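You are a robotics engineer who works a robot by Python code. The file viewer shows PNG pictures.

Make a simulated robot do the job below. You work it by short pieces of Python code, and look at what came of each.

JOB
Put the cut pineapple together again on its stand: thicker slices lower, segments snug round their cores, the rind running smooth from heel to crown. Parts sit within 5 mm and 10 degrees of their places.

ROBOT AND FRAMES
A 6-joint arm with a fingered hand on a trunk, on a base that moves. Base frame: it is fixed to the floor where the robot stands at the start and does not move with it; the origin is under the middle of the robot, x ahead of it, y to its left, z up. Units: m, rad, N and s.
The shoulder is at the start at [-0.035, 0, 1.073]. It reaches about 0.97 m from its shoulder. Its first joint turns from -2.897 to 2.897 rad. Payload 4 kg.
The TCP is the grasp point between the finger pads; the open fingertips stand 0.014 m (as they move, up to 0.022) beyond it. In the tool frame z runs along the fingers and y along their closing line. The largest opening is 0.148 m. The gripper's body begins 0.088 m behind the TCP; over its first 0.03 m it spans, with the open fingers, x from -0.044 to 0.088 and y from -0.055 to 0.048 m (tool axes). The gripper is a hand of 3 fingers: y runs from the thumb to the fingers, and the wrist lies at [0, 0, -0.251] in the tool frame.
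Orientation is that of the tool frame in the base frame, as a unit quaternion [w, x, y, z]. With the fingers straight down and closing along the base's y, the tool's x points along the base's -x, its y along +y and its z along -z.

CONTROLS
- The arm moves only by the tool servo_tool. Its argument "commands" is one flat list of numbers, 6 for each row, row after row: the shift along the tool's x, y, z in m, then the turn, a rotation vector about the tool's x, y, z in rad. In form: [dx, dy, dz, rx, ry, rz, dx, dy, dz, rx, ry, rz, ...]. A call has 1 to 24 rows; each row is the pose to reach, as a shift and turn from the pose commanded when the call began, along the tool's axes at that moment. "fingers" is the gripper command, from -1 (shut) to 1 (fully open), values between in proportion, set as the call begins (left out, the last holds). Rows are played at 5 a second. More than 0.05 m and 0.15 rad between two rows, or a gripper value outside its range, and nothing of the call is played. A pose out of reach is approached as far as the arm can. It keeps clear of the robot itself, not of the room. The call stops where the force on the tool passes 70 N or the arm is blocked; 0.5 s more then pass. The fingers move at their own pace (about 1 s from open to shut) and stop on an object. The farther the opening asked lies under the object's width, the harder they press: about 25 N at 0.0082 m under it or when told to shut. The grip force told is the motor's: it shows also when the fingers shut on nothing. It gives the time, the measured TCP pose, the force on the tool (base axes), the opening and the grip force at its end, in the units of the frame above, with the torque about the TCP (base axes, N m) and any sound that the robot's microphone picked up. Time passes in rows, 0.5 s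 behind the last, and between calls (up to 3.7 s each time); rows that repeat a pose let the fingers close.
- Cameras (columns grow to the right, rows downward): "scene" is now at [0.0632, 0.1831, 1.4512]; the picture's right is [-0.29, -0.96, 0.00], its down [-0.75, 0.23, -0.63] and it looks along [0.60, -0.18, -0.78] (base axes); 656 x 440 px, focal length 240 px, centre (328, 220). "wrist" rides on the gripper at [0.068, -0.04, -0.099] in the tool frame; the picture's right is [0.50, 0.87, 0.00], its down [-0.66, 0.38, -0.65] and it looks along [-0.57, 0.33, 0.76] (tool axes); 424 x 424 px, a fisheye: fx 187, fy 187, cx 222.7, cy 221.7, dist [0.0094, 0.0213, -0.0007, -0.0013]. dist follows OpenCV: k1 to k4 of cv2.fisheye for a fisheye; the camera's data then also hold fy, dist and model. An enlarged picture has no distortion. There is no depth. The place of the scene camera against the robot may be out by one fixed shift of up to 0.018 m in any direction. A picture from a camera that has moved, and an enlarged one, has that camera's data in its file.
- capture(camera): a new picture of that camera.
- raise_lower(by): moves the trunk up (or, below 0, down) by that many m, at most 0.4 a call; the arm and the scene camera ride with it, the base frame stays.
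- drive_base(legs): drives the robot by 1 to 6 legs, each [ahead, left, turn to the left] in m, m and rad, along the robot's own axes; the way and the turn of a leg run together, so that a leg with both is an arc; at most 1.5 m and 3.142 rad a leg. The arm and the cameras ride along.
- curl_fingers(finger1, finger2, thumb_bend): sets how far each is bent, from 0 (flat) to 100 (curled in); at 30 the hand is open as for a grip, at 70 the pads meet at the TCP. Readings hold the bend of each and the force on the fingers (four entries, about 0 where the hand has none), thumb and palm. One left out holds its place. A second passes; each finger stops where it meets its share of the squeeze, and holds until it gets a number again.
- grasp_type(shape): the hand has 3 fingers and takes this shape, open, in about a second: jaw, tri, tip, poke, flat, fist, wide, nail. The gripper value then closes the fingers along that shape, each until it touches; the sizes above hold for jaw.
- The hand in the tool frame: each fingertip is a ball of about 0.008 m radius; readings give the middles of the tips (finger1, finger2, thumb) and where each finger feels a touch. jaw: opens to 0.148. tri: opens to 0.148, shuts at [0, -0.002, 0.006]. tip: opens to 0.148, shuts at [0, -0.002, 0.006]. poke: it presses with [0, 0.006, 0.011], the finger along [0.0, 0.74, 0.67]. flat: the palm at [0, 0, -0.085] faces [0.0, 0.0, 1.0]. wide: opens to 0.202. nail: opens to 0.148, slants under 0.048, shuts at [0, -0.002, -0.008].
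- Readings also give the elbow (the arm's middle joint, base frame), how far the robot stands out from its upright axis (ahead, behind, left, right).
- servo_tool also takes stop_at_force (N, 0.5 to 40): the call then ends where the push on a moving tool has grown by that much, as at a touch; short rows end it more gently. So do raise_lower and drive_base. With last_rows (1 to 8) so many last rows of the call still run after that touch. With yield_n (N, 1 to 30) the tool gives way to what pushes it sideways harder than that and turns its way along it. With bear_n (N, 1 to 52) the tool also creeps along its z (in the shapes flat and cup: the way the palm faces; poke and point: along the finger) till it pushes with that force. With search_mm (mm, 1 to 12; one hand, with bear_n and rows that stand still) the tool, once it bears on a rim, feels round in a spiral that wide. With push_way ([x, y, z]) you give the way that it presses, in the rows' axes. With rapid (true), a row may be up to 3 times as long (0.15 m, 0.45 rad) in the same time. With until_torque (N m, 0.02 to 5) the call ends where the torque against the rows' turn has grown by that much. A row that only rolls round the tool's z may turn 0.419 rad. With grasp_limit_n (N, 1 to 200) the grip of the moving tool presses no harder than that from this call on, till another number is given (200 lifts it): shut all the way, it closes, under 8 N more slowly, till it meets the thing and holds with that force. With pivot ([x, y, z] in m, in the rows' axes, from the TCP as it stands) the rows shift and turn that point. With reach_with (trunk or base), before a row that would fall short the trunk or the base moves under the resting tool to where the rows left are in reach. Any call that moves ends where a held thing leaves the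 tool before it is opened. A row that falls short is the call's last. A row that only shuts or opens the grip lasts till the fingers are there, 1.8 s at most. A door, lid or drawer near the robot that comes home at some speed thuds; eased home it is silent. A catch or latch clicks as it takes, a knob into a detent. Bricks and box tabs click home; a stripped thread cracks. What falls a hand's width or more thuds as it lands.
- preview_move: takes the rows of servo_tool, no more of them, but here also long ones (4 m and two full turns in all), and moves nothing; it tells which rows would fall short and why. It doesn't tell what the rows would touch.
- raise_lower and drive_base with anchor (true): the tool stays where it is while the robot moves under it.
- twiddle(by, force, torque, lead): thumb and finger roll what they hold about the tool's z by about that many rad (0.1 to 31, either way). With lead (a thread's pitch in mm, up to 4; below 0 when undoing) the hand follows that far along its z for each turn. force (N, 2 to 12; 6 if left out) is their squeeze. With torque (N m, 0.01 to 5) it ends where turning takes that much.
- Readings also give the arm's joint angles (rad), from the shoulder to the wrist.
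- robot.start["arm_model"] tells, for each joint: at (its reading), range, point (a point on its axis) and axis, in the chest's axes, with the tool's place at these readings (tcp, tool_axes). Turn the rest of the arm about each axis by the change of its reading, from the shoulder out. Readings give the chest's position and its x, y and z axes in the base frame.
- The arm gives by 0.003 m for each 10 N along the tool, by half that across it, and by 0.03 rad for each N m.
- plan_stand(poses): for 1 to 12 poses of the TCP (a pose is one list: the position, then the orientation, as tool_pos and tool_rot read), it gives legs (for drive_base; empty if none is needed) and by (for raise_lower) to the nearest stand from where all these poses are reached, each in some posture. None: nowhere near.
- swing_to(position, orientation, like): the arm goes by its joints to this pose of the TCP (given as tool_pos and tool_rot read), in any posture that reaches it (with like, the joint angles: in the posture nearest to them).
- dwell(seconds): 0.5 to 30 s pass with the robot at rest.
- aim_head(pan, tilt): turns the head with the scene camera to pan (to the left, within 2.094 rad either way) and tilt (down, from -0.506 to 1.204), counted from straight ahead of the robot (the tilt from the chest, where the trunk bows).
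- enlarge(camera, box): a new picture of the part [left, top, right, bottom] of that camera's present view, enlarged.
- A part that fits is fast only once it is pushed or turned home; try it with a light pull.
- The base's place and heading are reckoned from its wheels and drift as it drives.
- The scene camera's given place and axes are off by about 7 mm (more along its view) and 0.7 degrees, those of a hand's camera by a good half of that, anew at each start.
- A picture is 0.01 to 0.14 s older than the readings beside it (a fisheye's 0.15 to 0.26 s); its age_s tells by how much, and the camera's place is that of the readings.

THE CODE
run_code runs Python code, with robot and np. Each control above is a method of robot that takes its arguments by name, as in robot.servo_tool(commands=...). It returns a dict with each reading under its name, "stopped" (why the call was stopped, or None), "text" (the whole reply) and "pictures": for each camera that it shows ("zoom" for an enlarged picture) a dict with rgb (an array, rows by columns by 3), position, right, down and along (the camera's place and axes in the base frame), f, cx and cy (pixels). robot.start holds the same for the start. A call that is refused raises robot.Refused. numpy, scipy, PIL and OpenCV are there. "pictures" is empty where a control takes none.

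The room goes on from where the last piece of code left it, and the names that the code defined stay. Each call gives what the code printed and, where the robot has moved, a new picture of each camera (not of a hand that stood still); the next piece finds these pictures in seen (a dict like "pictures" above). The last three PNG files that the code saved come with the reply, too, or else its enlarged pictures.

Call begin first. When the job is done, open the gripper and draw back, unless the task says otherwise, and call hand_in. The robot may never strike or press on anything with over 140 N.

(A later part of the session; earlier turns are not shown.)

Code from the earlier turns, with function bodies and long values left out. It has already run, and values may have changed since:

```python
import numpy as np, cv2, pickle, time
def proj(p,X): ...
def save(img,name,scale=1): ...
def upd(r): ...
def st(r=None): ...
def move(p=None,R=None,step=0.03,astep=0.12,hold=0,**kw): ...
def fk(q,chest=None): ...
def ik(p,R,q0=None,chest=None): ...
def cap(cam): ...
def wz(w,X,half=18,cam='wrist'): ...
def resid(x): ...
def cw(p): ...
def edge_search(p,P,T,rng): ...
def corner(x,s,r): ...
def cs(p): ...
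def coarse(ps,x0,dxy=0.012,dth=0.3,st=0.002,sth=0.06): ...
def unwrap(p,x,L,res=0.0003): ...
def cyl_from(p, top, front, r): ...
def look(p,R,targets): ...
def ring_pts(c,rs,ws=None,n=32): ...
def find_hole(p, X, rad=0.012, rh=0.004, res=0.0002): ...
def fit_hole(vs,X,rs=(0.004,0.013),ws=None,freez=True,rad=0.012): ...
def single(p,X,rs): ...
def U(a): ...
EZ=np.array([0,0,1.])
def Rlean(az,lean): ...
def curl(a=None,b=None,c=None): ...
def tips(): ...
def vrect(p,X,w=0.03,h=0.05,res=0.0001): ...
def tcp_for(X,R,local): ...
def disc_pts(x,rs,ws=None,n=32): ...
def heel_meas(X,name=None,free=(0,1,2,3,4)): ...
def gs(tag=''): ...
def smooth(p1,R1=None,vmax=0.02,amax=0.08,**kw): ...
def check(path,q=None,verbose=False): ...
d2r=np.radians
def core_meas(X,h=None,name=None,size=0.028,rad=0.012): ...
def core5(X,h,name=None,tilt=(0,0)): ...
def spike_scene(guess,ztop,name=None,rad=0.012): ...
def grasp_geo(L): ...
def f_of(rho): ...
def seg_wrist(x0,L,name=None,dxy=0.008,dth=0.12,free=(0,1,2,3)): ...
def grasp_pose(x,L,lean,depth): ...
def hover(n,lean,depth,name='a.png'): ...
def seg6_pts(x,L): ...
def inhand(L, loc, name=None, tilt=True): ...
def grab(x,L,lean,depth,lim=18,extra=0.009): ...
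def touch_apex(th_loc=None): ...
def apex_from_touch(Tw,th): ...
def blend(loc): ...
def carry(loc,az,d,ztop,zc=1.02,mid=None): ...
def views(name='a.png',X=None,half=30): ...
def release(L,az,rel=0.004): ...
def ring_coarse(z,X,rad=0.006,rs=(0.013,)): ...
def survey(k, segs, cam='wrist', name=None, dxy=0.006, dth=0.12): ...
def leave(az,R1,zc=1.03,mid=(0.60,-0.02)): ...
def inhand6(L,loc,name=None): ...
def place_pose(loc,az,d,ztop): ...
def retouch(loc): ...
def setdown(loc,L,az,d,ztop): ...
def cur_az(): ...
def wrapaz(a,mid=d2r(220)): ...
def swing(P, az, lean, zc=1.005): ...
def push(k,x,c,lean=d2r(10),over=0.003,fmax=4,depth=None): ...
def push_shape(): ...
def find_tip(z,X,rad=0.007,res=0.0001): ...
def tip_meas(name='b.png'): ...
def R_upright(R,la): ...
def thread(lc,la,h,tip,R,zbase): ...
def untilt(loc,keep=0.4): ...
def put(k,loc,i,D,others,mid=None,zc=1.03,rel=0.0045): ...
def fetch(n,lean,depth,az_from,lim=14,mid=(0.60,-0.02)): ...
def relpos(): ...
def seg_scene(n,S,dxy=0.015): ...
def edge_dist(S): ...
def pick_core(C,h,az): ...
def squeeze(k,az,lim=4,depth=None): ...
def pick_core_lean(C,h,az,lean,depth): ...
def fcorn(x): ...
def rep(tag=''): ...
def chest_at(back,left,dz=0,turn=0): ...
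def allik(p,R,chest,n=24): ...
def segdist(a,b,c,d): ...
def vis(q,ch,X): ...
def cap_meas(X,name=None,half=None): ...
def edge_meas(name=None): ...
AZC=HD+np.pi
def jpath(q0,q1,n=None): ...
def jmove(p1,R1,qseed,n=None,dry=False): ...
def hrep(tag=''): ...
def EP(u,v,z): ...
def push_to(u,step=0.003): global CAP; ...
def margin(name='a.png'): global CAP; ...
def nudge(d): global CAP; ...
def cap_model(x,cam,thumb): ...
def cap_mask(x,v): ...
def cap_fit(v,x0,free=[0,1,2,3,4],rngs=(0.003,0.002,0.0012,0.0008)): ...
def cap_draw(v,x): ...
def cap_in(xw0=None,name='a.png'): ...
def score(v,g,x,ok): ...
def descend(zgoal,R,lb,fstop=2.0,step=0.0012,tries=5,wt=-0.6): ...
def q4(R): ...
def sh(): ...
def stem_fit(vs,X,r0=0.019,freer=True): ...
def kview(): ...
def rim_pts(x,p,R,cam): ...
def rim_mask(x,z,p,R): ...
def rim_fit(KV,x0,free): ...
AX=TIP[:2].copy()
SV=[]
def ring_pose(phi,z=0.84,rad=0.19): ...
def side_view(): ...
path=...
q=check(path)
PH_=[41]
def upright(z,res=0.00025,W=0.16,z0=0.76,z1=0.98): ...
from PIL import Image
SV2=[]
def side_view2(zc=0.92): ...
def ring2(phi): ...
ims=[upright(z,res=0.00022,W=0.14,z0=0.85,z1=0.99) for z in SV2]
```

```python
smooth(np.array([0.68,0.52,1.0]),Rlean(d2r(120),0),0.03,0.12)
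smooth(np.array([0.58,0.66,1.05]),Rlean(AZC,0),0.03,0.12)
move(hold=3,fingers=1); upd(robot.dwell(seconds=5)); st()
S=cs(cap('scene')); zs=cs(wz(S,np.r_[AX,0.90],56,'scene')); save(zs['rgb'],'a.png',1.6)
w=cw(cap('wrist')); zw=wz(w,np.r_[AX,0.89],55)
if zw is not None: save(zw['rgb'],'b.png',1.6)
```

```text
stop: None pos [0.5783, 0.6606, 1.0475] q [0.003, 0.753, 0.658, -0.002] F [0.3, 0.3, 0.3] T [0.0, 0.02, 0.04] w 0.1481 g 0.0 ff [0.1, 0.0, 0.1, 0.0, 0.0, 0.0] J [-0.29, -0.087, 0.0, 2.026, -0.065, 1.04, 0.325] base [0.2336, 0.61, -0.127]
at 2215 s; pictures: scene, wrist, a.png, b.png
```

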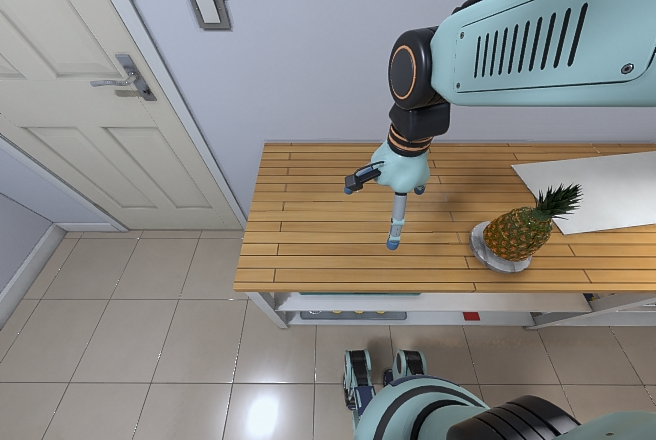

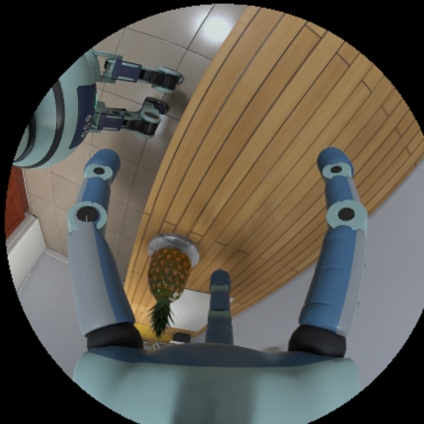

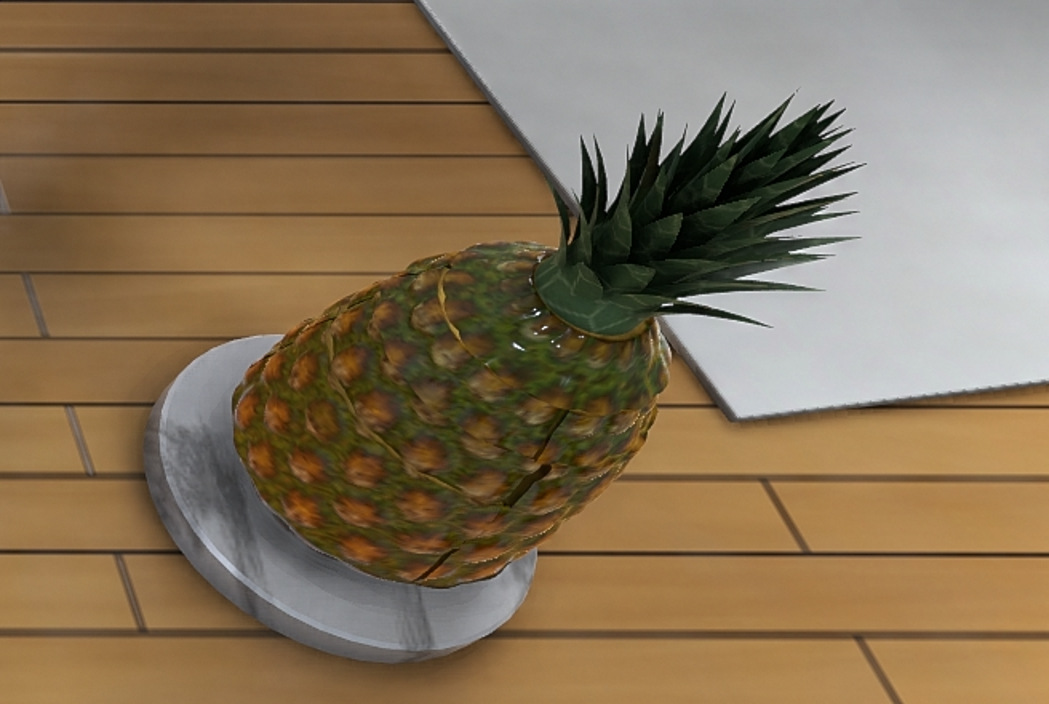

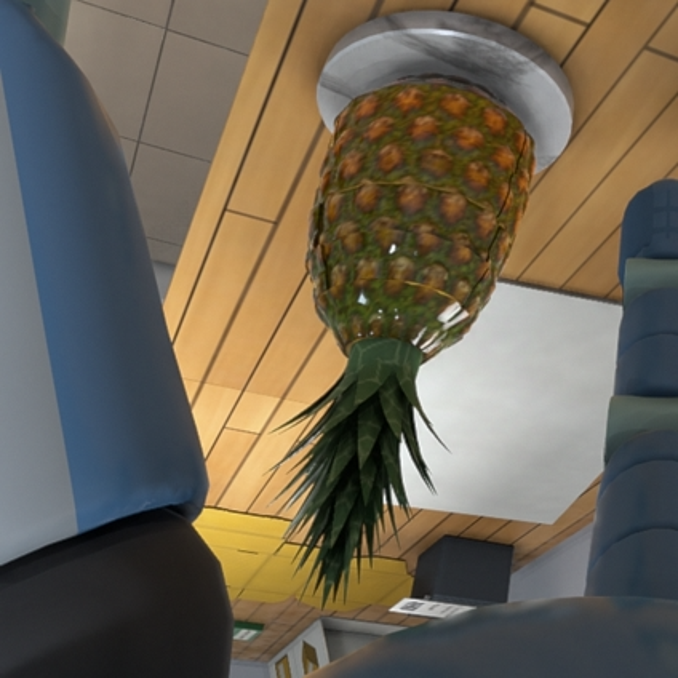

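Request:
hand_in()

```text
Handed in.
```

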